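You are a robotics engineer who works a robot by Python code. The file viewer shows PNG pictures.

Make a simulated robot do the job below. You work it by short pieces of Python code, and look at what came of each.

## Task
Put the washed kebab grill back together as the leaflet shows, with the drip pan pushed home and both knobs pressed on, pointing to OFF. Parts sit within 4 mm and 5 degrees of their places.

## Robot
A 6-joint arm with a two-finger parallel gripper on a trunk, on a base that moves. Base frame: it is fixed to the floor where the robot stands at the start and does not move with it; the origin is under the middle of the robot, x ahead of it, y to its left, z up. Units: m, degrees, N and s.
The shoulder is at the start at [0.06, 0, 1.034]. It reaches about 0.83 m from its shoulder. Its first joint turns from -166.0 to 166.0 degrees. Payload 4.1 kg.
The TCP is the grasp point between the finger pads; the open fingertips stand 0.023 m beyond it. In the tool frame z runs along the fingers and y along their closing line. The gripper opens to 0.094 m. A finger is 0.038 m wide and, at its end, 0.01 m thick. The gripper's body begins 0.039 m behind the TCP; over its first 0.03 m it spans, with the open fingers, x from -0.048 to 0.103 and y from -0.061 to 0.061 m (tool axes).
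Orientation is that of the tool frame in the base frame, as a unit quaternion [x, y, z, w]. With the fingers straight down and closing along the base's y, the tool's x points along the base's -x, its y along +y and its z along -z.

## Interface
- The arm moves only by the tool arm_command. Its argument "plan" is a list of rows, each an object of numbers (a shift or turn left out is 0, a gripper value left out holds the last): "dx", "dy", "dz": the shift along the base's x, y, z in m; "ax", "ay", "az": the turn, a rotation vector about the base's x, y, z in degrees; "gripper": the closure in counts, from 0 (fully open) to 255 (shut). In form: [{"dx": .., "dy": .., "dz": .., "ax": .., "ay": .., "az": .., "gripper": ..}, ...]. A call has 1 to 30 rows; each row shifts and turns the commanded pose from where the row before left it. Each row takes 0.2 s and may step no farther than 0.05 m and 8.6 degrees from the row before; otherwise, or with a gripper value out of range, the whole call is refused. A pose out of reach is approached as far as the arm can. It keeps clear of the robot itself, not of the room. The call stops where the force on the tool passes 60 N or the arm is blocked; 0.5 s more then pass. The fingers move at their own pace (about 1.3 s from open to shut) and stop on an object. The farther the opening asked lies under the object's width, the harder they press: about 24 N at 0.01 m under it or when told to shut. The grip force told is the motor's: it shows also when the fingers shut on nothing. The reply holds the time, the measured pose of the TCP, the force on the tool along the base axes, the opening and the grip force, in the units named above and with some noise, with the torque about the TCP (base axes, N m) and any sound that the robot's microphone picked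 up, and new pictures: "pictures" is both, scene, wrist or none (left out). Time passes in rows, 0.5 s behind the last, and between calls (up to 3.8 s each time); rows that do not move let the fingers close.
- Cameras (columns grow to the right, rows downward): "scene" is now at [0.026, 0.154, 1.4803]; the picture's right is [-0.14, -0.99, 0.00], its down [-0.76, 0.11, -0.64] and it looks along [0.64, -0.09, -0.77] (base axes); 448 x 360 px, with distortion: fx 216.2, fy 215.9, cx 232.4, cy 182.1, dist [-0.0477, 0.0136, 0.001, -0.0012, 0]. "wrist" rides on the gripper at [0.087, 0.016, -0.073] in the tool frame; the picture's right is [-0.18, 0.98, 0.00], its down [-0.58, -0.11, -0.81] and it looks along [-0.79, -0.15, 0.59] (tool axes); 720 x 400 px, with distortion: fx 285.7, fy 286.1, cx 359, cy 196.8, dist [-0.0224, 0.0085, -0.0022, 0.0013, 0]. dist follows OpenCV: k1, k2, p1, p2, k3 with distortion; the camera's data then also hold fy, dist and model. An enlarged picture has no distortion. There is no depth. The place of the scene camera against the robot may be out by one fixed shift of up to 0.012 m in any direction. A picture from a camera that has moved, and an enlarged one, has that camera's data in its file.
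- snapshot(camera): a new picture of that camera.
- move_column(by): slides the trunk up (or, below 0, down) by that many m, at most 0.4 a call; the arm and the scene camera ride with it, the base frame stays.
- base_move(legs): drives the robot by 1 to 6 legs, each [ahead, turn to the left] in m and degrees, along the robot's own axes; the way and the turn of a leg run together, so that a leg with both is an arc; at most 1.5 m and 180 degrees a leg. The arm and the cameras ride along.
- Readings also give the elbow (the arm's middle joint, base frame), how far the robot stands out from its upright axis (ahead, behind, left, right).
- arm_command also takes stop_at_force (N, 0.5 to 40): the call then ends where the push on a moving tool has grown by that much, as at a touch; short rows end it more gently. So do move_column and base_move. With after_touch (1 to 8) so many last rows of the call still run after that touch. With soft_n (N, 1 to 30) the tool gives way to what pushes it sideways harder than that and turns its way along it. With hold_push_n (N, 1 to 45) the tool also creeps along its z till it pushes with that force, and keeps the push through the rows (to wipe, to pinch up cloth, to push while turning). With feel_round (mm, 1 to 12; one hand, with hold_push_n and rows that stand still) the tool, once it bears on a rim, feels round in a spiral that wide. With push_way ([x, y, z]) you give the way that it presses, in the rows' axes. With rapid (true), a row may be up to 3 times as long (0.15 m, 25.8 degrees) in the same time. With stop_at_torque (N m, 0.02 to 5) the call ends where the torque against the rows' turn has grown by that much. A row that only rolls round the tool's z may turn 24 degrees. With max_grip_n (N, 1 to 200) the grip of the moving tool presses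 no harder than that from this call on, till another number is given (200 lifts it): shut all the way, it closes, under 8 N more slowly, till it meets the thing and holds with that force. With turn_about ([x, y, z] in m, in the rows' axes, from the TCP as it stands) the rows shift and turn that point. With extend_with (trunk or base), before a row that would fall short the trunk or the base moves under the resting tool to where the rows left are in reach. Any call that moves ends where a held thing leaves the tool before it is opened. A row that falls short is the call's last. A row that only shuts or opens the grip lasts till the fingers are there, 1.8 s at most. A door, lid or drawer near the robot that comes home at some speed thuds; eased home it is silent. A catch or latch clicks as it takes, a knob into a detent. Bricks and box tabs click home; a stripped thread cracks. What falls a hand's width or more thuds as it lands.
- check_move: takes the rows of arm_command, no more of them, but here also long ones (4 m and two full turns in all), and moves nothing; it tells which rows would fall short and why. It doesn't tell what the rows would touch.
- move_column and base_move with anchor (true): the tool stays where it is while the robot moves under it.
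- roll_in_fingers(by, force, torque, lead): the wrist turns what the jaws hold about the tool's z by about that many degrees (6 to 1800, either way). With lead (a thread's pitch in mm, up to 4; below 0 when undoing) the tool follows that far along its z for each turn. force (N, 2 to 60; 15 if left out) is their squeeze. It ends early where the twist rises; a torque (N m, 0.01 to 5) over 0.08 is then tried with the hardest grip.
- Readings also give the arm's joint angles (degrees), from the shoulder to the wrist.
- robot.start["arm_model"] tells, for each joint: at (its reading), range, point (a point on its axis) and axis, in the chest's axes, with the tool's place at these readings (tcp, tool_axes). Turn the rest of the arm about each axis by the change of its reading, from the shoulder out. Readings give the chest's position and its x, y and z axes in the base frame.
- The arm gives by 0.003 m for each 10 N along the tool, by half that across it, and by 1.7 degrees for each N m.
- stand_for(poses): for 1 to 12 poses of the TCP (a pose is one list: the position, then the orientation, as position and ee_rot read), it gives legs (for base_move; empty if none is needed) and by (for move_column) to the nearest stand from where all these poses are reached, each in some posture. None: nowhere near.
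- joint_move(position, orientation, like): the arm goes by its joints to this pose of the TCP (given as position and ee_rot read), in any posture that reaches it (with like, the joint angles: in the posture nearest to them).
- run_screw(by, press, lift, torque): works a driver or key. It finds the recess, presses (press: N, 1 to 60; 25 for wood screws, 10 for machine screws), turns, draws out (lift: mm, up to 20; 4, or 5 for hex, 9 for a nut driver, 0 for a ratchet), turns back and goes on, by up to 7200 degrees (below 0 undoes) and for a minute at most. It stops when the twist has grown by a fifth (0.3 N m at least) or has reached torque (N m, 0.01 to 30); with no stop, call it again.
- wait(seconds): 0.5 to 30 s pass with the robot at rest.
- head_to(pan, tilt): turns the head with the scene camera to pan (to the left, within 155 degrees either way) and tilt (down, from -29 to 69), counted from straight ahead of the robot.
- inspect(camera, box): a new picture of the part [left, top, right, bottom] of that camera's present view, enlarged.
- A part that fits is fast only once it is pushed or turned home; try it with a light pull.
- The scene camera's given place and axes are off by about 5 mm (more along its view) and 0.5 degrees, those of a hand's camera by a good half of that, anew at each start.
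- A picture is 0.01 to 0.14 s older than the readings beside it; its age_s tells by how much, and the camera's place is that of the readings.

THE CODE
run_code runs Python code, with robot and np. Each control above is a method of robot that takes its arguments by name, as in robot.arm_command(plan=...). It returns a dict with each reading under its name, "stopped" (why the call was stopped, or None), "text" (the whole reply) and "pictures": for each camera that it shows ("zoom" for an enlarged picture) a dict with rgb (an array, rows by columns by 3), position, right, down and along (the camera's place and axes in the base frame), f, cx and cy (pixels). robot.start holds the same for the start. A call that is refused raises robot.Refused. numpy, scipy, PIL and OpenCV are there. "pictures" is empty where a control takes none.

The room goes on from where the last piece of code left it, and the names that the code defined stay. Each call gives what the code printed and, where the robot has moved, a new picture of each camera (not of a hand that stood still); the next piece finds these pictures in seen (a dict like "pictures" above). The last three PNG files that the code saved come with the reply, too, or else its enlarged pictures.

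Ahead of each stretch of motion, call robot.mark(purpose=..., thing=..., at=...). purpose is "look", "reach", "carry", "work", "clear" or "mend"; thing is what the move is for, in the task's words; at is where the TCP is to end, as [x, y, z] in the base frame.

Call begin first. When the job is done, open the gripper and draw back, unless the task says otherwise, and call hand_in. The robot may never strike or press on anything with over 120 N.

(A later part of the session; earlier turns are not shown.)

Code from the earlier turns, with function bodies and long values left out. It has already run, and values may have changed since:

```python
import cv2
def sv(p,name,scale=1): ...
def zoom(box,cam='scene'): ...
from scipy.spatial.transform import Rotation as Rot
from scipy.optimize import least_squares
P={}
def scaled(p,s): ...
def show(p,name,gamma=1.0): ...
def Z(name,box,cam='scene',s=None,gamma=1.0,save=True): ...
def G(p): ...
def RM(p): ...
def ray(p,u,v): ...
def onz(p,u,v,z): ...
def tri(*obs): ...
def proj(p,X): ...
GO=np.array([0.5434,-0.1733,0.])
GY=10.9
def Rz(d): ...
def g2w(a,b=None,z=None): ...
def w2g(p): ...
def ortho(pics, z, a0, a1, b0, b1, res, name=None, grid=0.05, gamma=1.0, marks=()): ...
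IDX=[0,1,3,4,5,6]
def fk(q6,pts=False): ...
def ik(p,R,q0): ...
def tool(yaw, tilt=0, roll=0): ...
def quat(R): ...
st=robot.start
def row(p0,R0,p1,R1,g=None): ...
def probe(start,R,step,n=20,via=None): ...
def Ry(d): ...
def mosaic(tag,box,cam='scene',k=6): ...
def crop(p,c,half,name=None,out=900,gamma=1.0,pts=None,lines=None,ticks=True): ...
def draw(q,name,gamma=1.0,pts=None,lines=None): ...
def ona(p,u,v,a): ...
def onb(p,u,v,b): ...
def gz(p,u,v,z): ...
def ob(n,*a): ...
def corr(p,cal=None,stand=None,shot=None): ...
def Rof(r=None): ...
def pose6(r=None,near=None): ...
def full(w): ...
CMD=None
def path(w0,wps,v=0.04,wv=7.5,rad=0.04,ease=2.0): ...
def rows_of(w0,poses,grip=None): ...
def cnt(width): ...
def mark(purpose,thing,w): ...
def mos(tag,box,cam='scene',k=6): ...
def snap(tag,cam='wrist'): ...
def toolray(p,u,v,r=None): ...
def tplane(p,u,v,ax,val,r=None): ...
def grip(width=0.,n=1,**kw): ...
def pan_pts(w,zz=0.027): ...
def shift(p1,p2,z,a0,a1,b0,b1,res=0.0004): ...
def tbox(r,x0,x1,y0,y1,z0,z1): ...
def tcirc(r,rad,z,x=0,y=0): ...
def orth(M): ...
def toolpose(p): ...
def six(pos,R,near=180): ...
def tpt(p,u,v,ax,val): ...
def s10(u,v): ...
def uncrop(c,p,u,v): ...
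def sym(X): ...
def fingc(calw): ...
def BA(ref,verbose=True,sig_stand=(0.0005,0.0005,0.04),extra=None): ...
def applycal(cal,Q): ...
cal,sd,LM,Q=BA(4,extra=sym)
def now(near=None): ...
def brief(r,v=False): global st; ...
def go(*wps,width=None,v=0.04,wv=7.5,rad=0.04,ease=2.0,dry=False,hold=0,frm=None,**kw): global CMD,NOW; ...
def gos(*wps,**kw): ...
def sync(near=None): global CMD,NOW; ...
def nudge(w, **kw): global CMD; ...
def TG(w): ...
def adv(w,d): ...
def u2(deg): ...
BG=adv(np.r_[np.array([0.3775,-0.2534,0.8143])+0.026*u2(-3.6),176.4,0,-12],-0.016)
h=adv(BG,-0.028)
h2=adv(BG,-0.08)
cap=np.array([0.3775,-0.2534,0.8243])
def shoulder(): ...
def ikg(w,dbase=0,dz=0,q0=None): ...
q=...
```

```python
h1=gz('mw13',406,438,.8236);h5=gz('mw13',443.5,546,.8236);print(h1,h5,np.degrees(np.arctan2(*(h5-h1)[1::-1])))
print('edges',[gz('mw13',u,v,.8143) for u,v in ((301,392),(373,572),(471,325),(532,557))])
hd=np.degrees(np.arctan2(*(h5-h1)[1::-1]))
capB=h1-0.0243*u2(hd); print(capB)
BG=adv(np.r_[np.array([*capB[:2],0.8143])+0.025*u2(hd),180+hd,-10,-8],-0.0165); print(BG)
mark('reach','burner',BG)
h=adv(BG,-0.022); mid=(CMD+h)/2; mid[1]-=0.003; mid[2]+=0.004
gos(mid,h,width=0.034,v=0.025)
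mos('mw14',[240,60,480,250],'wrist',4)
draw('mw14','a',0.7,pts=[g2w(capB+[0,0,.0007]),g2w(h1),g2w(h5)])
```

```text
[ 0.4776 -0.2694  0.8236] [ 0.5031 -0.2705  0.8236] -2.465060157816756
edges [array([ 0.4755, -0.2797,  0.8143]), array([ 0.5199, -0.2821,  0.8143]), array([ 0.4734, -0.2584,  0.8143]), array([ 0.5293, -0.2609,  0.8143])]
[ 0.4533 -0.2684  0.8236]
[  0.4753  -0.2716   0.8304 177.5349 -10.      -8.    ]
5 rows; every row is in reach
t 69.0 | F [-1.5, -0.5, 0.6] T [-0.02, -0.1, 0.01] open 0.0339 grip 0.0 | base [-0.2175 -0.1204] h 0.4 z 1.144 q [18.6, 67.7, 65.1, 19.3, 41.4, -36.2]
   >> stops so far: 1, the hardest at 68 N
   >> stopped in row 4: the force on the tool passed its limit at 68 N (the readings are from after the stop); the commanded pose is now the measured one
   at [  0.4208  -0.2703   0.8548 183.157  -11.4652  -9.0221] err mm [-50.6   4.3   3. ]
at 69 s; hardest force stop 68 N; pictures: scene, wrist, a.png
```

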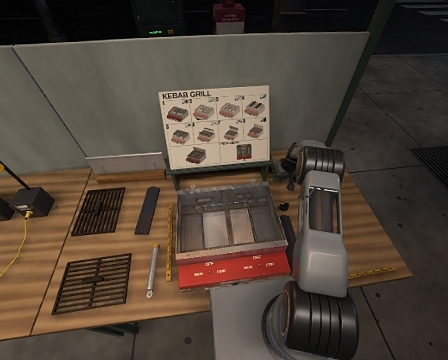

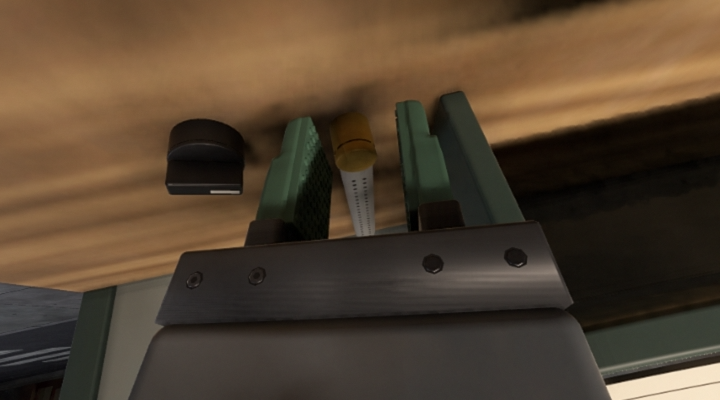

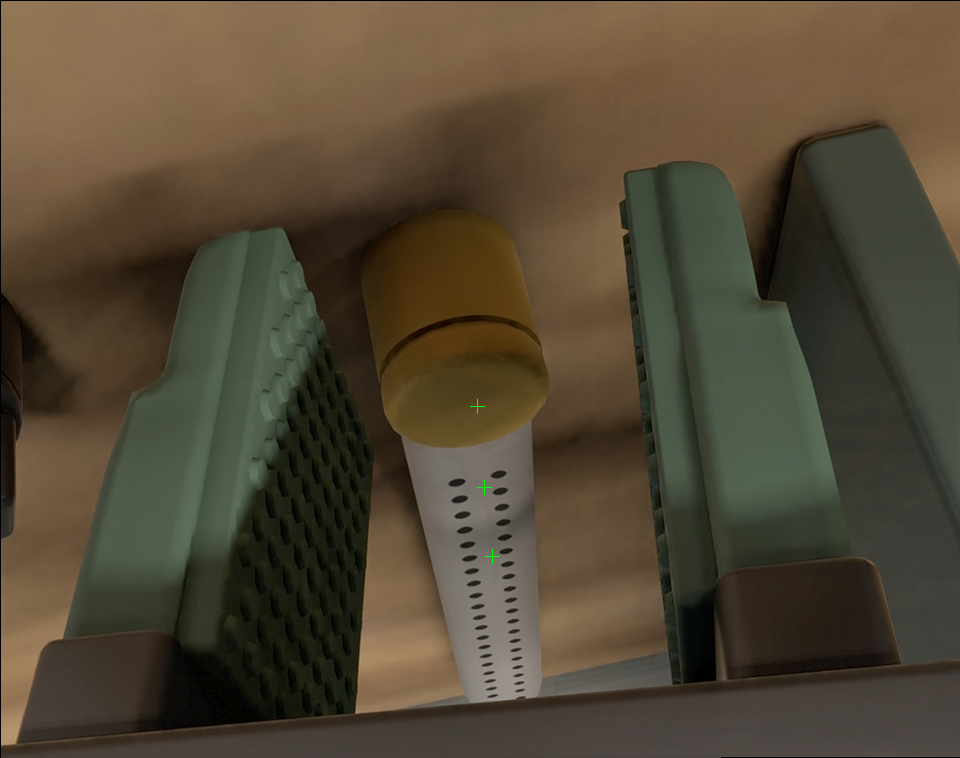

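```python
mos('m13',[150,130,345,230])
print('leaflet',shift('m12','m13',0.96,0.43,0.5,-0.2,0.0),'stand L',shift('m12','m13',0.937,0.42,0.47,0.15,0.25),'grill',shift('m12','m13',0.933,0.31,0.37,-0.19,-0.1),'knobB',shift('m12','m13',0.83,0.26,0.32,-0.28,-0.23))
ENV={'table':(-0.065,0.66,-0.64,1.5,0.77,0.7993),'wall':(0.65,0.7,-0.64,1.5,0.8,1.5),
 'panel':(0.001,0.071,-0.182,0.177,0.80,0.881),'frontwall':(0.069,0.089,-0.182,0.177,0.8,0.933),'backwall':(0.325,0.344,-0.184,0.176,0.8,0.933),
 'Lwall':(0.07,0.344,0.172,0.177,0.8,0.933),'Rwall':(0.07,0.344,-0.184,-0.178,0.8,0.933),
 'Lledge':(0.089,0.325,0.160,0.173,0.91,0.921),'Rledge':(0.089,0.325,-0.179,-0.166,0.91,0.921),'mid':(0.089,0.325,-0.012,0.006,0.91,0.929),
 'floor':(0.089,0.325,-0.18,0.175,0.8,0.845),'barF':(0.11,0.133,-0.18,0.175,0.845,0.856),'barB':(0.28,0.303,-0.18,0.175,0.845,0.856),
 'standtop':(0.436,0.65,-0.234,0.227,0.916,0.939),'standR':(0.445,0.65,-0.217,-0.202,0.8,0.92),'standL':(0.445,0.65,0.196,0.212,0.8,0.92),
 'panhandle':(-0.035,0.002,-0.026,0.022,0.815,0.839)}
for i in range(9): ENV['leaf%d'%i]=(0.445+i*0.0155,0.65,-0.214,0.208,0.94+i*0.03,0.97+i*0.03)
for n,b in (('L',0.077),('R',-0.083)):
    ENV['brF'+n]=(0.089,0.102,b-0.038,b+0.038,0.885,0.908);ENV['brB'+n]=(0.312,0.325,b-0.038,b+0.038,0.885,0.908);ENV['stem'+n]=(0.028,0.036,b-0.004,b+0.005,0.88,0.896)
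for n in ('pinFL','pinFR','pinBL','pinBR'):
    a,b,z=w2g(LM[n]);ENV[n]=(a-.003,a+.003,b-.003,b+.003,0.93,0.945)
ENV.update(knobA=(0.425,0.463,-0.37,-0.33,0.8,0.832),knobB=(0.274,0.312,-0.279,-0.24,0.8,0.832),tentB=(0.008,0.24,-0.268,-0.205,0.8,0.822),railA=(0.045,0.37,0.217,0.238,0.8,0.821),railB=(-0.04,-0.015,-0.59,-0.268,0.8,0.821),
  tentA=(0.245,0.475,0.283,0.37,0.8,0.823),grateA=(-0.012,0.165,0.365,0.60,0.8,0.84),grateB=(0.265,0.5,0.45,0.625,0.8,0.84),guard=(0.52,0.57,0.25,0.6,0.8,0.95))
def bpts(x0,x1,y0,y1,z0,z1,s=0.004):
    ax=[np.linspace(a,b,max(2,int(abs(b-a)/s)+2)) for a,b in ((x0,x1),(y0,y1),(z0,z1))]
    g=np.stack(np.meshgrid(*ax,indexing='ij'),-1); m=np.zeros(g.shape[:3],bool); m[[0,-1]]=m[:,[0,-1]]=True; m[:,:,[0,-1]]=True
    return g[m]
def cyl(r,z0,z1): return np.array([[r*np.cos(t),r*np.sin(t),z] for t in np.linspace(0,6.283,48) for z in np.arange(z0,z1,0.005)])
sph=Rot.random(500,random_state=0).apply([0,0,1.])
def hand(w):
    h=w/2; F=[]
    for s in (1,-1): F+=[bpts(-.019,.019,s*h,s*(h+.010),.003,.023),bpts(-.017,.017,s*h,s*(h+.014),-.023,.003),bpts(-.013,.013,s*h,s*(h+.017),-.039,-.023)]
    return dict(finger=np.vstack(F),body=np.vstack([bpts(-.026,.026,-.049,.049,-.091,-.039),bpts(-.048,-.026,-.017,.017,-.086,-.05)]),
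      wrist=np.vstack([cyl(.038,-.15,-.09),sph*0.056+[0,0,-.177]]),cam=np.vstack([bpts(.078,.114,0,.036,-.098,-.058),bpts(.03,.08,0,.026,-.1,-.075)]))
def sdf(X,b):
    lo=np.array(b[::2]);hi=np.array(b[1::2]); d=np.maximum(lo-X,X-hi)
    return (np.linalg.norm(np.maximum(d,0),axis=1)+np.minimum(d.max(1),0)).min()
def clear(poses,width,held=None,skip=(),lim=0.012,quiet=False):
    H=hand(width); res={}
    if held is not None: H['held']=held
    c,C=shoulder()
    for w in poses:
        w=full(w); T=TG(w)
        for n,pts in H.items():
            X=pts@T+w[:3]; lo,hi=X.min(0)-lim,X.max(0)+lim
            for e,b in ENV.items():
                if e in skip or (n,e) in skip or (np.array(b[1::2])<lo).any() or (np.array(b[::2])>hi).any(): continue
                d=sdf(X,b)
                if d<lim and d<res.get((n,e),(9,))[0]: res[(n,e)]=(d,w[:3].round(3))
    if not quiet: print('clearance mm:',[(k[0],k[1],round(v[0]*1000,1),v[1].tolist()) for k,v in sorted(res.items(),key=lambda t:t[1][0])][:7])
    return min([v[0] for v in res.values()]+[lim])
def pcheck(*wps,width=0.04,frm=None,rad=0.04,**kw):
    return clear(path(CMD if frm is None else frm,wps,0.008,2,rad,0),width,**kw)
print('old path');pcheck(mid,h,width=0.034,frm=(0.4033,-0.263,0.8588,176.3,0,-12))
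crop('m13',g2w(0.44,-0.24,0.92),130,'a',900,0.6,lines=[[g2w(a,b,z) for a,b,z in ((0.6,-.234,.939),(0.436,-.234,.939),(0.436,-0.1,.939),(0.436,-.1,.916),(0.436,-.234,.916),(0.436,-.234,.939))]])
print('holes now',gz('mw14',477.5,478.5,.8236),gz('mw14',507,697,.8236))
```

```text
leaflet (array([0.8902, 0.0628], dtype=float32), 0.995) stand L (array([ 1.1823, -0.6462], dtype=float32), 0.995) grill (array([ 1.0736, -0.2357], dtype=float32), 0.988) knobB (array([1.3177, 0.2026], dtype=float32), 0.992)
old path
clearance mm: [('body', 'standtop', np.float64(-3.3), [0.418, -0.267, 0.859]), ('body', 'standR', np.float64(11.1), [0.418, -0.267, 0.859])]
holes now [ 0.4744 -0.2703  0.8236] [ 0.5826 -0.2739  0.8236]
at 69 s; pictures: a.png
```

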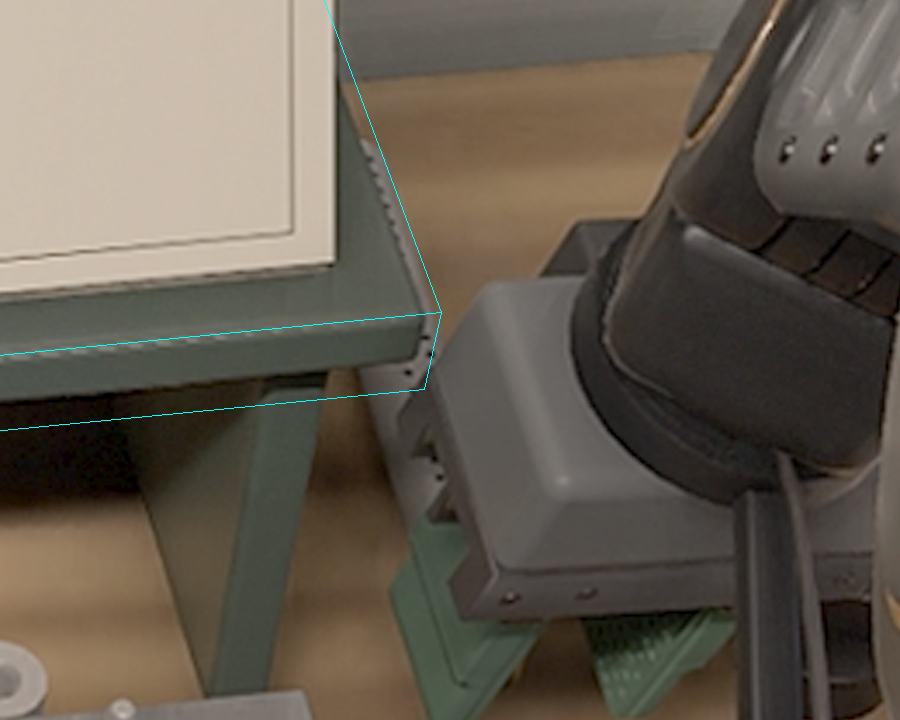

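```python
def pcheck(*wps,width=0.04,frm=None,rad=0.04,**kw):
    return clear(path(CMD if frm is None else frm,wps,0.008,2,rad,0),width,**kw)
sync(180)
BG=adv(np.r_[np.array([0.4770,-0.2698,0.8143]),177.7,-8,-12],-0.0175); print(BG,ikg(BG))
h=adv(BG,-0.022); m0_=np.r_[0.415,h[1]-0.006,0.857,177.7,-9,-12]; m1_=h.copy(); m1_[1]-=0.002
pcheck(m0_,m1_,width=0.032,rad=0.01); pcheck(BG,frm=m1_,width=0.032)
clear(path(m0_,[m1_],0.008,2,0.01,0),0.032)
```

```text
[  0.4745  -0.2733   0.8313 177.7     -8.     -12.    ] (array([ 17.8132,  90.1336,  24.0059,  15.5041,  62.2531, -22.9514]), np.float64(2.240108793908153e-08))
clearance mm: [('body', 'standtop', np.float64(3.2), [0.419, -0.274, 0.855])]
clearance mm: [('finger', 'table', np.float64(1.7), [0.474, -0.273, 0.831]), ('body', 'standtop', np.float64(6.6), [0.474, -0.273, 0.831])]
clearance mm: [('body', 'standtop', np.float64(8.5), [0.471, -0.28, 0.853])]
at 69 s; pictures: none, as the robot has not moved
```

```python
mark('mend','burner',BG)
gos(m0_,m1_,v=0.012,rad=0.01,ease=0,stop_at_force=6)
mos('mw15',[240,40,480,250],'wrist',4)
draw('mw15','a',0.7,pts=[g2w(0.4764,-0.2698,0.8236),g2w(0.4521,-0.2688,0.8243)])
```

```text
6 rows; would fall short: row 6 (row 6: the arm is stretched; short by 0.004 m and 0.0 degrees; the last pose is in reach with the trunk moved by -0.05 m; with extend_with the robot looks for a place from which the rows are in reach)
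Traceback (most recent call last):
  File "code50", line 3, in <module>
    gos(m0_,m1_,v=0.012,rad=0.01,ease=0,stop_at_force=6)
    ~~~^^^^^^^^^^^^^^^^^^^^^^^^^^^^^^^^^^^^^^^^^^^^^^^^^
  File "code44", line 32, in gos
    raise RuntimeError('not in reach')
RuntimeError: not in reach
at 69 s; pictures: scene, wrist
```

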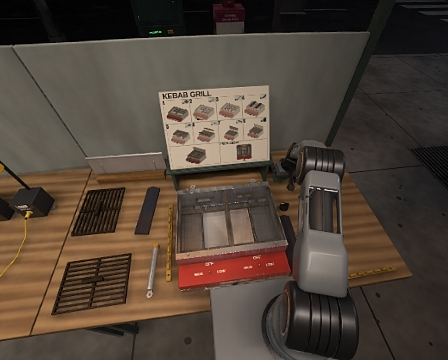

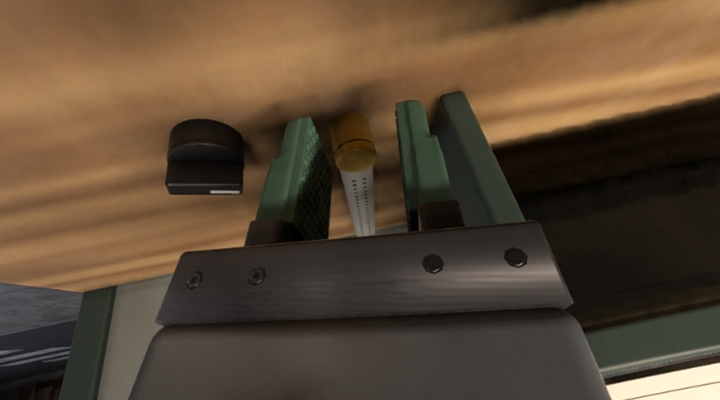

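```python
for tl in (-11,-13,-15,-17):
    BG=adv(np.r_[np.array([0.4755,-0.2698,0.8143]),177.7,tl,-12],-0.0185)
    print(tl,BG[:3],ikg(BG)[0].round(1)); go(m0_,adv(BG,-0.02),BG+[0.002,0,0,0,0,0],dry=True); clear([BG],0.032)
    pl=BG.copy(); pl[:3]+=np.array([0.1215+0.0235,-0.0825,0.871])-[0.4755,-0.2698,0.8143]; pl[3]=180
    clear([pl,pl+[0,0,.02,0,0,0],pl+[0,0,.04,0,0,0]],0.03,lim=0.02)
```

```text
-11 [ 0.4719 -0.2735  0.8321] [ 18.1  84.   36.3  18.1  53.7 -26.8]
5 rows; every row is in reach
clearance mm: [('finger', 'table', np.float64(1.7), [0.472, -0.274, 0.832]), ('body', 'standtop', np.float64(6.8), [0.472, -0.274, 0.832])]
clearance mm: [('finger', 'barF', np.float64(2.0), [0.141, -0.086, 0.889]), ('body', 'brFR', np.float64(10.8), [0.141, -0.086, 0.889]), ('finger', 'floor', np.float64(13.0), [0.141, -0.086, 0.889]), ('cam', 'frontwall', np.float64(15.0), [0.141, -0.086, 0.889]), ('body', 'frontwall', np.float64(17.0), [0.141, -0.086, 0.889]), ('finger', 'brFR', np.float64(18.0), [0.141, -0.086, 0.889])]
-13 [ 0.4713 -0.2735  0.8319] [ 18.3  81.9  40.9  19.9  49.7 -29.1]
5 rows; every row is in reach
clearance mm: [('finger', 'table', np.float64(1.2), [0.471, -0.273, 0.832]), ('body', 'standtop', np.float64(6.7), [0.471, -0.273, 0.832])]
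clearance mm: [('finger', 'barF', np.float64(1.4), [0.141, -0.086, 0.889]), ('body', 'brFR', np.float64(8.9), [0.141, -0.086, 0.889]), ('finger', 'floor', np.float64(12.4), [0.141, -0.086, 0.889]), ('cam', 'frontwall', np.float64(14.0), [0.141, -0.086, 0.889]), ('body', 'frontwall', np.float64(14.5), [0.141, -0.086, 0.889]), ('finger', 'brFR', np.float64(16.4), [0.141, -0.086, 0.889]), ('body', 'pinFR', np.float64(18.6), [0.141, -0.086, 0.889])]
-15 [ 0.4707 -0.2735  0.8318] [ 18.4  80.2  44.8  22.   46.1 -31.6]
5 rows; every row is in reach
clearance mm: [('finger', 'table', np.float64(0.6), [0.471, -0.273, 0.832]), ('body', 'standtop', np.float64(6.6), [0.471, -0.273, 0.832])]
clearance mm: [('finger', 'barF', np.float64(0.8), [0.14, -0.086, 0.888]), ('body', 'brFR', np.float64(7.0), [0.14, -0.086, 0.888]), ('finger', 'floor', np.float64(11.8), [0.14, -0.086, 0.888]), ('body', 'frontwall', np.float64(11.9), [0.14, -0.086, 0.888]), ('cam', 'frontwall', np.float64(11.9), [0.14, -0.086, 0.888]), ('finger', 'brFR', np.float64(14.8), [0.14, -0.086, 0.888]), ('body', 'pinFR', np.float64(15.5), [0.14, -0.086, 0.888])]
-17 [ 0.4701 -0.2734  0.8316] [ 18.6  78.7  48.1  24.3  42.8 -34.3]
5 rows; every row is in reach
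clearance mm: [('finger', 'table', np.float64(0.1), [0.47, -0.273, 0.832]), ('body', 'standtop', np.float64(6.5), [0.47, -0.273, 0.832])]
clearance mm: [('finger', 'barF', np.float64(0.3), [0.14, -0.086, 0.888]), ('body', 'brFR', np.float64(5.1), [0.14, -0.086, 0.888]), ('body', 'frontwall', np.float64(9.3), [0.14, -0.086, 0.888]), ('cam', 'frontwall', np.float64(10.1), [0.14, -0.086, 0.888]), ('finger', 'floor', np.float64(11.3), [0.14, -0.086, 0.888]), ('body', 'pinFR', np.float64(12.5), [0.14, -0.086, 0.888]), ('finger', 'brFR', np.float64(13.2), [0.14, -0.086, 0.888])]
at 69 s; pictures: scene, wrist
```

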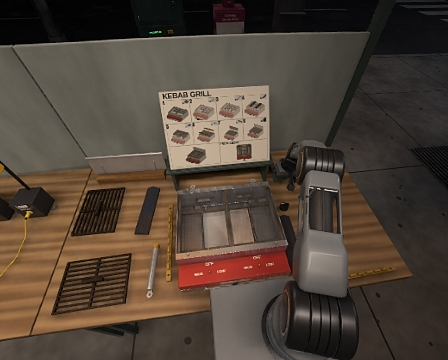

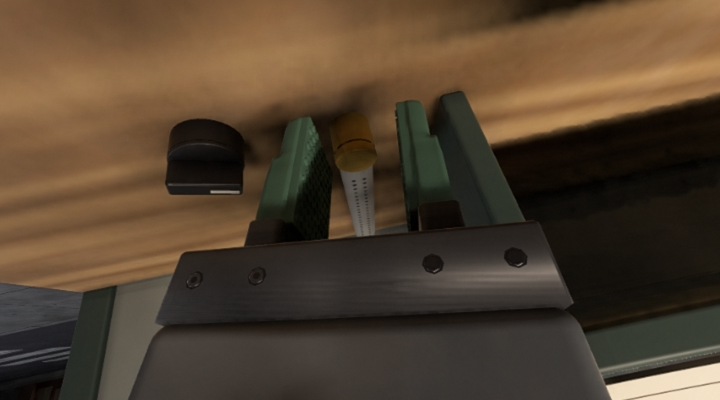

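```python
BG=adv(np.r_[np.array([0.4765,-0.2698,0.8143]),177.7,-11,-12],-0.018)
m1_=adv(BG,-0.02); m1_[1]-=0.002
pcheck(m0_,m1_,width=0.034,rad=0.01)
gos(m0_,m1_,v=0.012,rad=0.01,ease=0,stop_at_force=6)
mos('mw15',[240,40,480,250],'wrist',4)
draw('mw15','a',0.7,pts=[g2w(0.4764,-0.2698,0.8236),g2w(0.4521,-0.2688,0.8243)])
```

```text
clearance mm: [('body', 'standtop', np.float64(3.2), [0.419, -0.274, 0.855])]
6 rows; every row is in reach
t 71.9 | F [0.9, 0.1, 0.1] T [0.05, 0.02, 0.01] open 0.0339 grip 0.0 | base [-0.2177 -0.1204] h 0.4 z 1.1439 q [18.5, 85.5, 30.0, 16.2, 62.2, -21.9]
   >> stops so far: 1, the hardest at 68 N
   at [  0.4673  -0.2795   0.8478 175.537   -6.6464 -13.1305] err mm [-1.8 -0.1 -3. ]
at 72 s; pictures: scene, wrist, a.png
```

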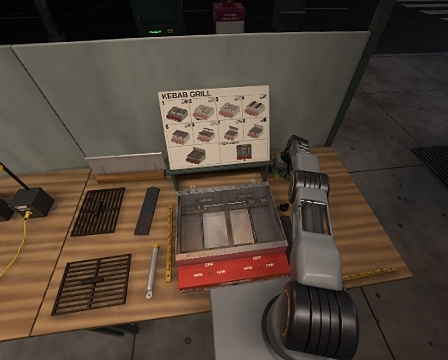

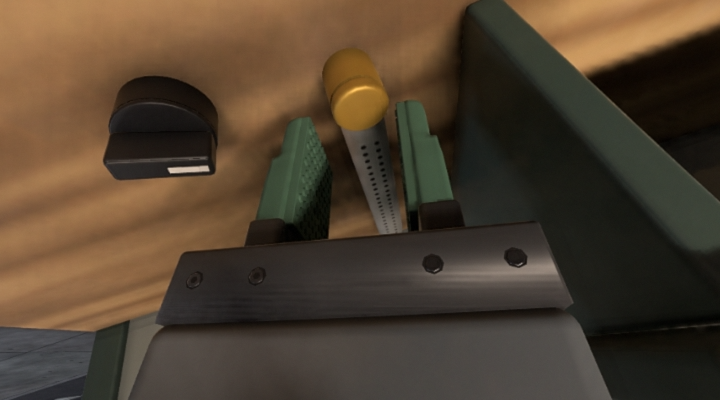

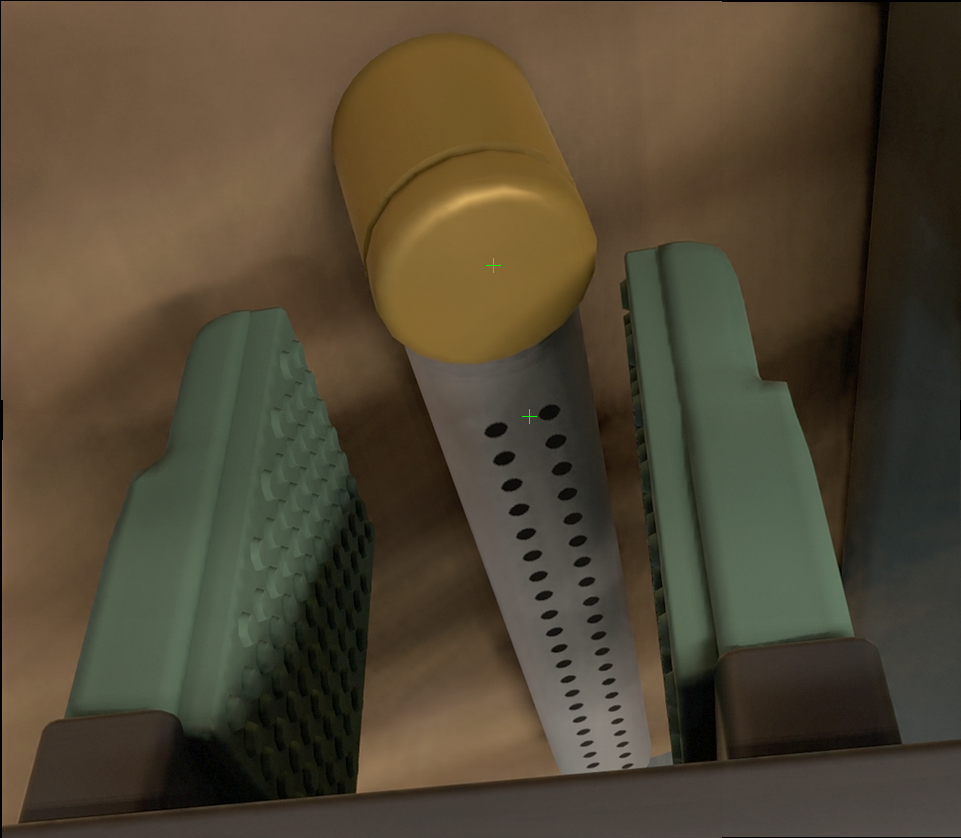

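```python
h1=gz('mw15',522.5,421,.8236);h9=gz('mw15',610.5,766,.8236);hd=np.degrees(np.arctan2(*(h9-h1)[1::-1]));print(h1,h9,hd,np.linalg.norm(h9-h1)/19)
print('cap',gz('mw15',488,273,.8243))
sync(180)
BG=adv(np.r_[h1[0]+0.0005,h1[1],0.8143,180+hd,-10,-12],-0.018); print(BG)
mark('reach','burner',BG)
pcheck(BG,width=0.034)
gos(BG,v=0.006,wv=2,ease=0,stop_at_force=5)
mos('mw16',[240,40,480,250],'wrist',4); draw('mw16','a',0.7)
```

```text
[ 0.4767 -0.2708  0.8236] [ 0.5863 -0.2752  0.8236] -2.339632475862344 0.005772754293217375
cap [ 0.4528 -0.2695  0.8243]
[  0.474   -0.2744   0.8316 177.6604 -10.     -12.    ]
clearance mm: [('finger', 'table', np.float64(1.4), [0.474, -0.274, 0.832]), ('body', 'standtop', np.float64(7.7), [0.474, -0.274, 0.832])]
4 rows; every row is in reach
t 73.2 | F [0.1, -0.3, -0.5] T [-0.02, 0.01, 0.0] open 0.0339 grip 0.1 | base [-0.2177 -0.1204] h 0.4 z 1.1439 q [17.8, 87.7, 28.7, 16.5, 58.2, -24.1]
   >> stops so far: 1, the hardest at 68 N
   at [  0.4775  -0.2739   0.8329 177.4968  -9.899  -11.8745] err mm [3.5 0.4 1.3]
at 73 s; pictures: scene, wrist, a.png
```

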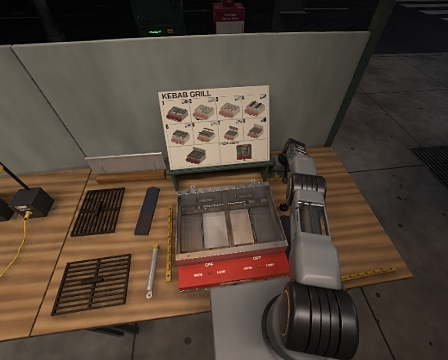

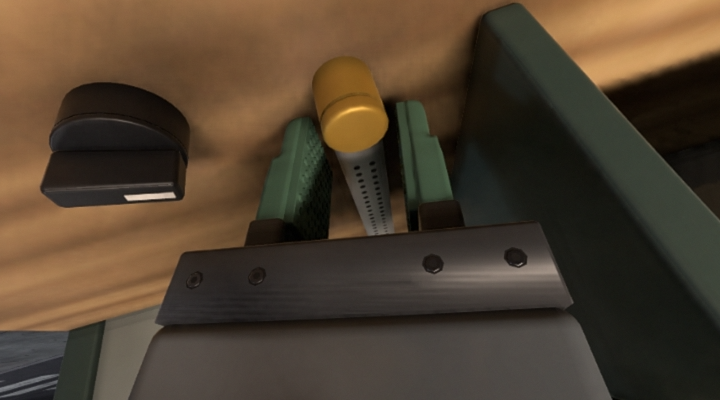

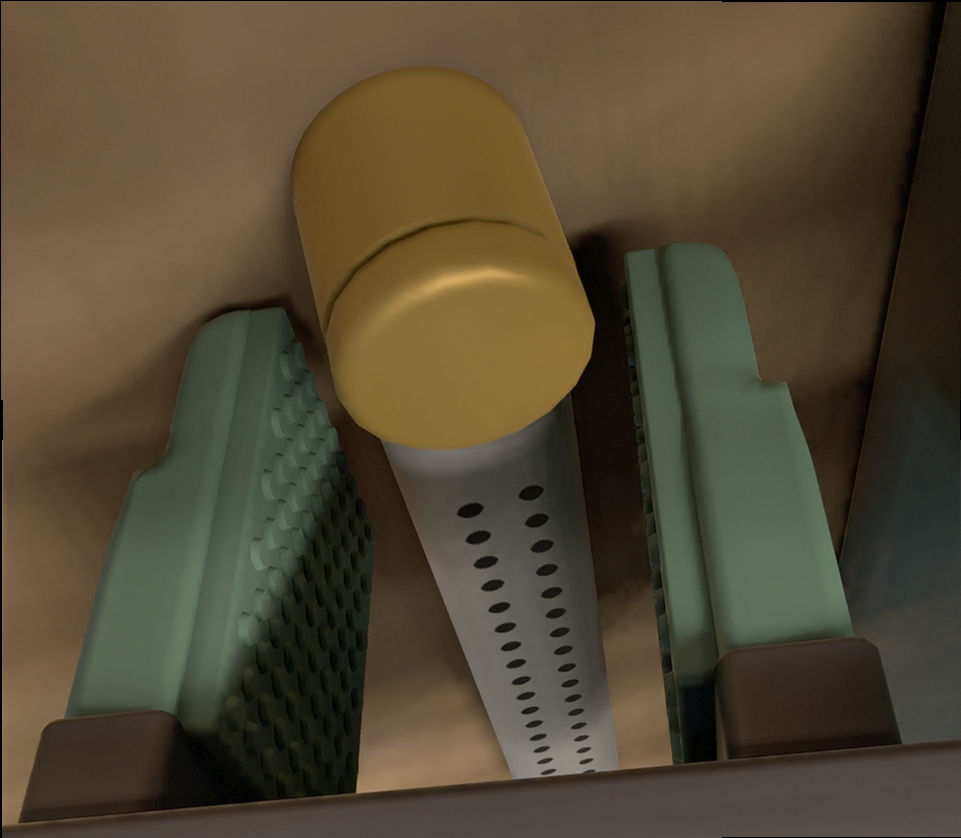

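```python
print(gz('mw16',500.5,501.5,.8236),gz('mw16',565,756,.8236))
go(CMD+[0,0,-0.0013,0,0,0])
grip(0.)
mos('mw17',[240,40,480,250],'wrist',4); draw('mw17','a',0.7); GB=now(); print(GB)
```

```text
[ 0.4808 -0.2705  0.8236] [ 0.5615 -0.2737  0.8236]
t 73.9 | F [-0.3, 0.6, -0.9] T [0.0, 0.01, 0.03] open 0.0339 grip 0.1 | base [-0.2177 -0.1204] h 0.4 z 1.1438 q [17.8, 87.6, 29.1, 16.6, 57.9, -24.1]
   >> stops so far: 1, the hardest at 68 N
   at [  0.476   -0.2728   0.8314 177.3723  -9.8857 -11.8018] err mm [2.  1.5 1. ]
t 74.7 | F [-0.5, -0.2, 1.1] T [-0.03, -0.03, 0.01] open 0.0227 grip 23.6 | base [-0.2177 -0.1204] h 0.4 z 1.1439 q [17.7, 87.6, 29.0, 16.5, 57.9, -24.1]
   >> mean force: [0.06, -0.21, 0.55]
   >> stops so far: 1, the hardest at 68 N
[  0.4759  -0.2728   0.8315 177.3888  -9.9008 -11.7762]
at 75 s; pictures: scene, wrist, a.png
```

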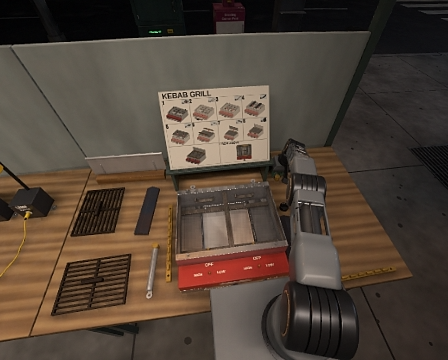

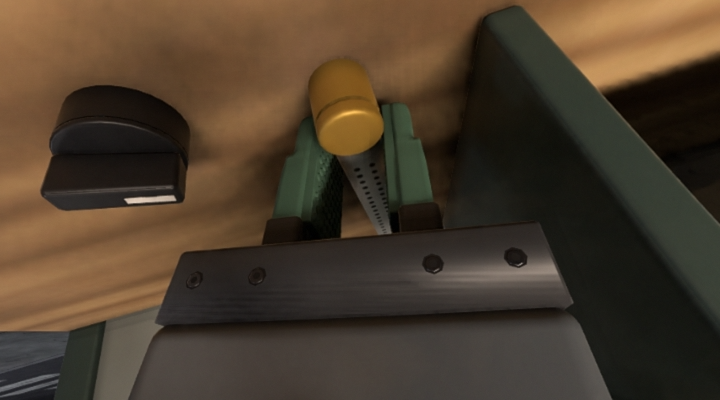

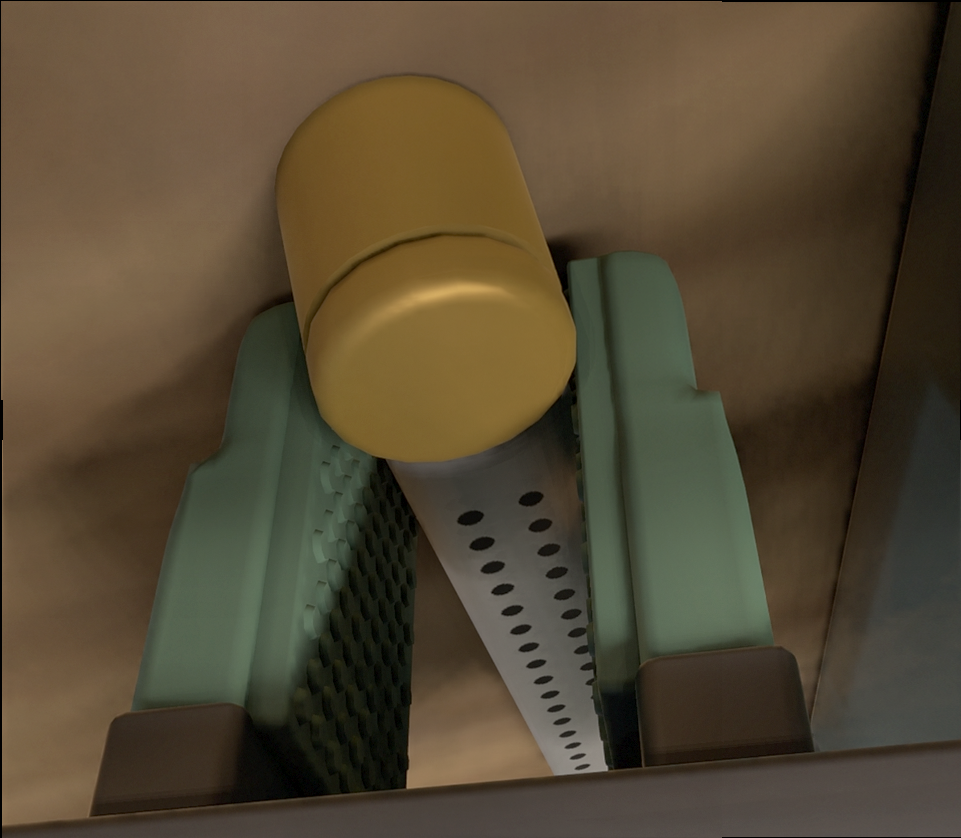

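```python
h1=gz('mw17',500.5,508,.8236);h9=gz('mw17',582.5,767,.8236)
print(h1,gz('mw17',471,518,.8236),gz('mw17',583,767,.8236))
w=CMD+np.r_[0.007,0.0,0.0003,1.5,-2,0]
print(ikg(w)); clear([w],0.032)
mark('mend','burner',w)
if go(w,dry=True):
    grip(0.031); go(w,v=0.004,wv=1.5,ease=0,stop_at_force=5); grip(0.)
mos('mw17',[240,40,480,250],'wrist',4); draw('mw17','a',0.7); GB=now(); print(GB)
```

```text
[ 0.4783 -0.2696  0.8236] [ 0.4785 -0.2729  0.8236] [ 0.5638 -0.2705  0.8236]
(array([ 18.046 ,  87.9221,  28.798 ,  18.0109,  56.6599, -27.3467]), np.float64(9.493785197000522e-10))
clearance mm: [('finger', 'table', np.float64(0.1), [0.481, -0.274, 0.831]), ('body', 'standtop', np.float64(7.7), [0.481, -0.274, 0.831])]
3 rows; every row is in reach
t 75.5 | F [0.5, 0.2, 1.1] T [0.04, 0.02, -0.01] open 0.0307 grip 0.1 | base [-0.2177 -0.1204] h 0.4 z 1.1438 q [17.7, 87.6, 29.1, 16.5, 57.9, -24.1]
   >> mean force: [-0.09, 0.1, 0.38]
   >> stops so far: 1, the hardest at 68 N
t 76.4 | F [1.3, 1.0, -0.3] T [0.02, 0.03, 0.0] open 0.0307 grip 0.0 | base [-0.2177 -0.1204] h 0.4 z 1.1438 q [17.9, 88.9, 26.6, 17.8, 57.9, -26.6]
   >> stops so far: 1, the hardest at 68 N
   at [  0.4822  -0.2725   0.8314 178.9998 -11.8558 -12.1575] err mm [1.2 1.8 0.8]
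t 77.4 | F [0.7, -0.3, -0.1] T [0.0, 0.09, 0.01] open 0.0212 grip 24.9 | base [-0.2177 -0.1204] h 0.4 z 1.1438 q [17.9, 88.9, 26.6, 17.8, 57.9, -26.7]
   >> mean force: [0.12, 0.24, -0.28]
   >> stops so far: 1, the hardest at 68 N
[  0.4822  -0.2726   0.8315 178.9985 -11.8819 -12.1931]
at 77 s; pictures: scene, wrist, a.png
```

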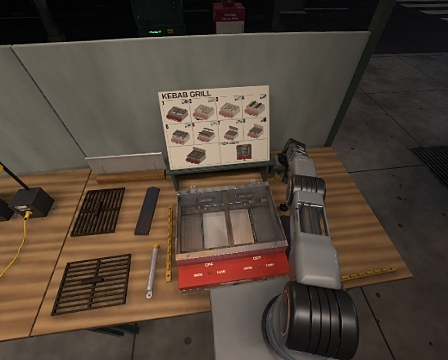

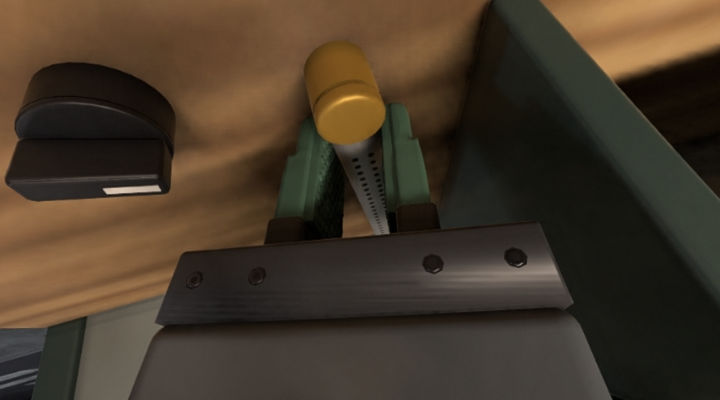

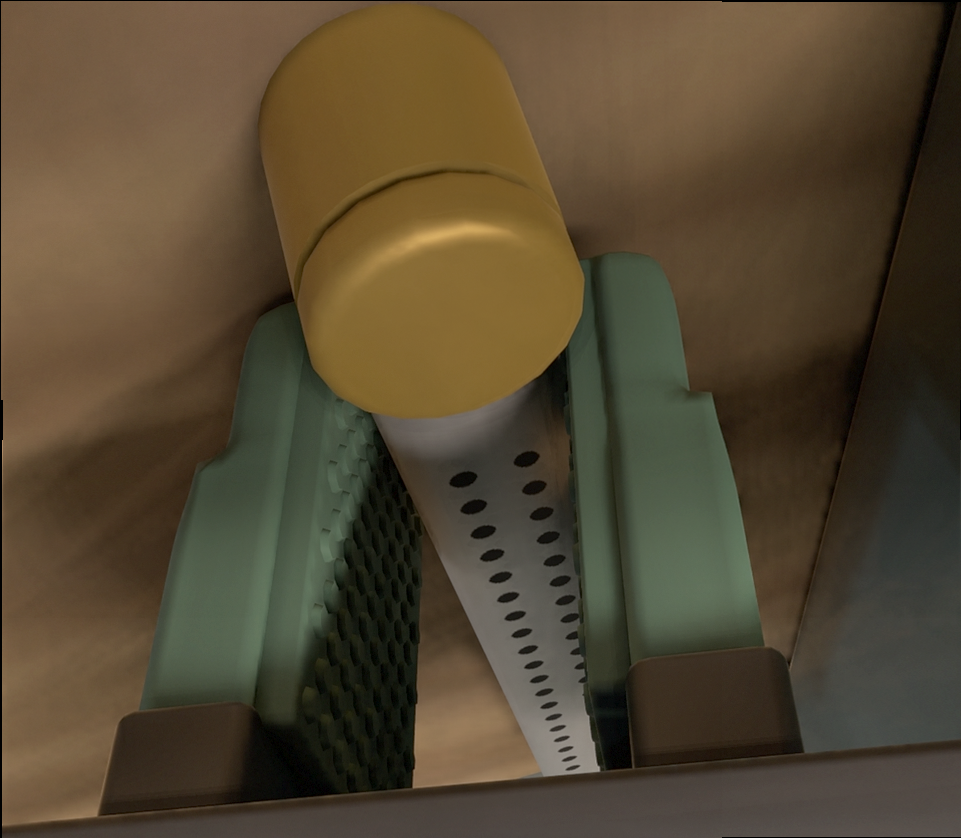

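```python
from scipy import ndimage as ndi
def blob(p,u,v,r=9):
    g=G(p)['rgb'].astype(float).mean(2); 
    for _ in range(3):
        ui,vi=int(round(u)),int(round(v)); w=g[max(vi-r,0):vi+r+1,max(ui-2*r,0):ui+2*r+1]
        th=(w.min()+np.percentile(w,75))/2; lab,n=ndi.label(w<th); v0,u0=max(vi-r,0),max(ui-2*r,0)
        cs=np.array(ndi.center_of_mass(w<th,lab,range(1,n+1))); j=np.argmin(np.hypot(cs[:,0]+v0-v,cs[:,1]+u0-u)); v,u=cs[j,0]+v0,cs[j,1]+u0
    return u,v
PITCH=0.005786
def hole(i,s,d=0.0031): return np.array([0.0243+i*PITCH,s*d,0.0243])
def fit_pose(p,model,uv,X0,R0,prior=(5,5,50),verbose=True):
    # pose of a part in the world; prior: sigma (deg) of roll, pitch, yaw about R0
    def f(x): return X0+x[:3],R0@Rot.from_rotvec(np.radians(x[3:6])).as_matrix()
    def res(x):
        X,R=f(x); return np.r_[((proj(p,model@R.T+X)-uv)/0.5).ravel(),x[3:6]/prior]
    s=least_squares(res,np.zeros(6),x_scale=[.001]*3+[1]*3,loss='soft_l1'); X,R=f(s.x)
    if verbose: print('fit rms px %.2f'%np.sqrt((res(s.x)[:-3]**2).mean()*.25),'at',w2g(X),'ypr',Rot.from_matrix(Rz(-GY)@R).as_euler('ZYX',degrees=True).round(2),'sig',np.sqrt(np.diag(np.linalg.pinv(s.jac.T@s.jac))).round(4))
    return X,R
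def in_tool(p,X,R):
    t,Rt=toolpose(p); return (X-t)@Rt,Rt.T@R
Lr=[(463,479),(474,507),(483,532),(492,555),(500,577),(508,597),(515,616),(522,633),(528,649),(534,664),(539,679),(544,692),(549,705),(553,717),(558,729),(562,739),(566,749),(569,758),(573,767)]
Rr=[(527,459),(535,487),(542,513),(548,538),(555,560),(560,581),(566,600)]
def fit_burner(p,Lr,Rr,X0,R0,prior=(0.3,0.5,50)):
    uv=np.array([blob(p,u,v,9 if i<8 else 5) for i,(u,v) in enumerate(Lr)]+[blob(p,u,v,9) for u,v in Rr])
    M=np.array([hole(i,-1) for i in range(len(Lr))]+[hole(i,1) for i in range(len(Rr))])
    return fit_pose(p,M,uv,X0,R0,prior)
X,R=fit_burner('mw17',Lr,Rr[:6],g2w(0.454,-0.27,0.7993),Rz(GY+1))
X,R=fit_burner('mw17',Lr,Rr[:6],g2w(0.454,-0.27,0.7993),Rz(GY+1),(5,5,50))
def circ(c,r,X=None,R=None,n=40):
    C=np.array([[c[0]+r*np.cos(t),c[1]+r*np.sin(t),c[2]] for t in np.linspace(0,2*np.pi,n)])
    return C@R.T+X if X is not None else g2w(C)
X,R=fit_burner('mw17',Lr,Rr[:6],g2w(0.454,-0.27,0.7993),Rz(GY+1))
draw('mw17','a',0.7,lines=[circ((0,0,0.001),0.011,X,R),circ((0,0,0.0235),0.011,X,R)],pts=[X+R@hole(i,s) for i in (0,5,10,18) for s in (-1,1)])
```

```text
fit rms px 0.97 at [ 0.4484 -0.2694  0.8023] ypr [1.41 1.27 0.16] sig [0.0012 0.0002 0.0008 0.3204 0.2075 0.0394]
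fit rms px 0.98 at [ 0.4478 -0.269   0.8027] ypr [1.41 1.35 0.93] sig [0.0009 0.0004 0.0006 0.7966 0.1628 0.0371]
fit rms px 0.97 at [ 0.4484 -0.2694  0.8023] ypr [1.41 1.27 0.16] sig [0.0012 0.0002 0.0008 0.3204 0.2075 0.0394]
at 77 s; pictures: a.png
```

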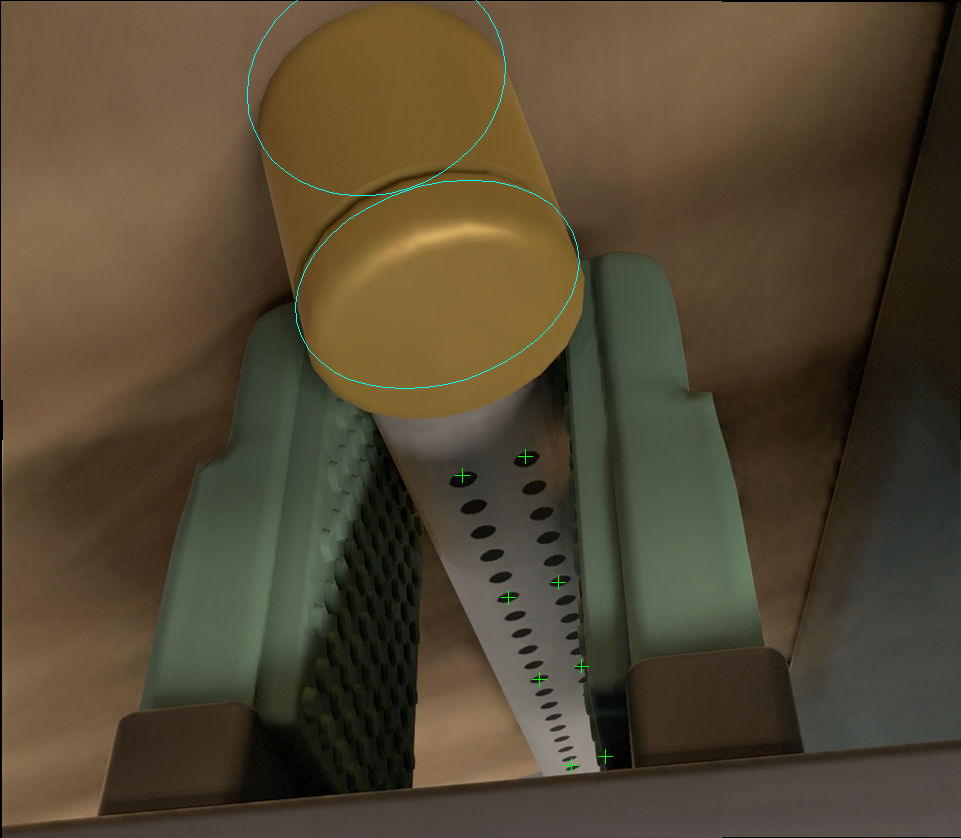

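```python
def hull_d(poly,pts):
    h=cv2.convexHull(poly.astype(np.float32),returnPoints=False)[:,0]; V=poly[h]
    return poly_d(np.vstack([V,V[:1]]),pts,True)
def poly_d(V,pts,signed=True):
    A,B=V[:-1],V[1:]; D=B-A; L2=(D**2).sum(1)+1e-12; pts=np.asarray(pts,float)
    t=np.clip(((pts[:,None]-A)*D).sum(2)/L2,0,1); E=pts[:,None]-(A+t[...,None]*D); d=np.linalg.norm(E,axis=2); j=d.argmin(1); i=np.arange(len(pts))
    return d[i,j]*np.sign(D[j,0]*E[i,j,1]-D[j,1]*E[i,j,0])
BV={'mw17':dict(sil=[(262,100),(290,55),(330,22),(400,3),(450,12),(490,42),(260,140),(297,300),(510,75),(578,255),(312,365),(345,400),(385,415),(415,417),(480,407),(540,377),(575,330),(584,290)],gr=[(302,275),(340,214),(400,180),(455,170),(500,177)],L=Lr,R=Rr[:6],x=(0.453,-0.27,1.4)),
'mw16':dict(sil=[(295,160),(330,103),(380,74),(425,66),(470,76),(510,105),(294,200),(326,345),(530,140),(592,305),(340,400),(385,437),(440,449),(500,438),(555,408),(590,358)],gr=[(331,305),(360,266),(410,234),(470,219),(520,227)],L=[(470,510),(478,537),(485,562),(492,585),(499,607),(505,627),(511,646),(516,664),(521,681),(526,696),(530,710),(534,724),(538,737),(541,750),(545,761)],R=[(531,493),(536,521),(542,546),(547,570),(551,592),(555,613),(559,632),(563,650),(567,667),(570,683),(573,698),(576,712),(579,725),(581,738),(584,750)],x=(0.455,-0.27,-2.3)),
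'mw15':dict(sil=[(335,115),(365,68),(410,39),(445,33),(490,45),(520,73),(333,160),(367,285),(540,110),(594,225),(380,325),(420,356),(470,364),(530,347),(580,307),(596,255)],gr=[(370,235),(400,192),(450,158),(495,148)],L=[(496,429),(504,458),(512,485),(519,510),(526,533),(532,555),(538,576),(544,595),(549,614),(554,632),(559,648),(564,664),(568,679),(572,693),(576,706),(580,719),(583,732),(587,743),(590,755),(593,766)],R=[(549,412),(556,441),(562,468),(567,494),(573,518),(578,540),(582,561),(587,582),(591,601),(595,618),(599,635),(602,651),(606,667),(609,682),(612,695),(615,708),(618,721),(621,733),(623,744),(626,755)],x=(0.453,-0.27,-2.3))}
for k,v in BV.items():
    v['uvL']=np.array([blob(k,u,w,9 if i<8 else 5) for i,(u,w) in enumerate(v['L'])]);v['uvR']=np.array([blob(k,u,w,9 if i<8 else 5) for i,(u,w) in enumerate(v['R'])])
def capsil(sh,X,R):
    r,H,f=sh[:3]; return np.vstack([circ((0,0,0.0003),r,X,R,60)]+[circ((0,0,H-f+f*np.sin(t)),r-f+f*np.cos(t),X,R,60) for t in (0,0.4,0.8,1.2,1.57)])
def bres(k,v,sh,X,R):
    r,H,f,g,h0,pt,hz,d=sh; out=[]
    for key,s in (('uvL',-1),('uvR',1)):
        M=np.array([[h0+i*pt,s*d,hz] for i in range(len(v[key]))]); out.append(((proj(k,M@R.T+X)-v[key])/0.5).ravel())
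    out.append(hull_d(proj(k,capsil(sh,X,R)),v['sil'])/1.5)
    if v.get('gr'): out.append(poly_d(proj(k,circ((0,0,g),r,X,R,80)),v['gr'])/1.5)
    return np.concatenate(out)
def PR(x): return g2w(x[:3]),Rz(GY)@Rot.from_euler('ZYX',x[3:6],degrees=True).as_matrix()
sh0=np.array([0.011,0.025,0.002,0.02,0.024,PITCH,0.0243,0.003])
def res(x):
    out=[(x[:8]-sh0)/[.002,.002,.001,.003,.003,.00003,.001,.001]]
    for i,(k,v) in enumerate(BV.items()):
        y=x[8+6*i:14+6*i]; out+=[bres(k,v,x[:8],*PR(y)),[(y[2]-0.7993)/0.0015,y[4]/0.5,y[5]/0.5]]
    return np.concatenate(out)
x0=np.r_[sh0,np.concatenate([[v['x'][0],v['x'][1],0.7993,v['x'][2],0,0] for v in BV.values()])]
s=least_squares(res,x0,x_scale='jac',loss='soft_l1'); BSH=s.x[:8]; print(s.cost,len(s.fun),BSH*1000); print(s.x[8:].reshape(-1,6))
X,R=PR(s.x[8:14]); HB=in_tool('mw17',X,R); print(HB[0])
draw('mw17','a',0.7,lines=[circ((0,0,0.0003),BSH[0],X,R),circ((0,0,BSH[3]),BSH[0],X,R),circ((0,0,BSH[1]),BSH[0]-BSH[2],X,R)],pts=[X+R@[BSH[4]+i*BSH[5],q*BSH[7],BSH[6]] for i in (0,5,10,18) for q in (-1,1)])
```

```text
32.86329629446146 271 [11.7797 24.8531 -0.036  20.2286 24.2099  5.7662 23.7865  3.4129]
[[ 0.456  -0.2693  0.798   1.5733 -0.0556  0.1973]
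 [ 0.4578 -0.2694  0.799  -2.3609 -0.1277  0.1759]
 [ 0.4558 -0.2697  0.797  -2.3909 -0.067  -0.1389]]
[ 0.0326 -0.003   0.0274]
at 77 s; pictures: a.png
```

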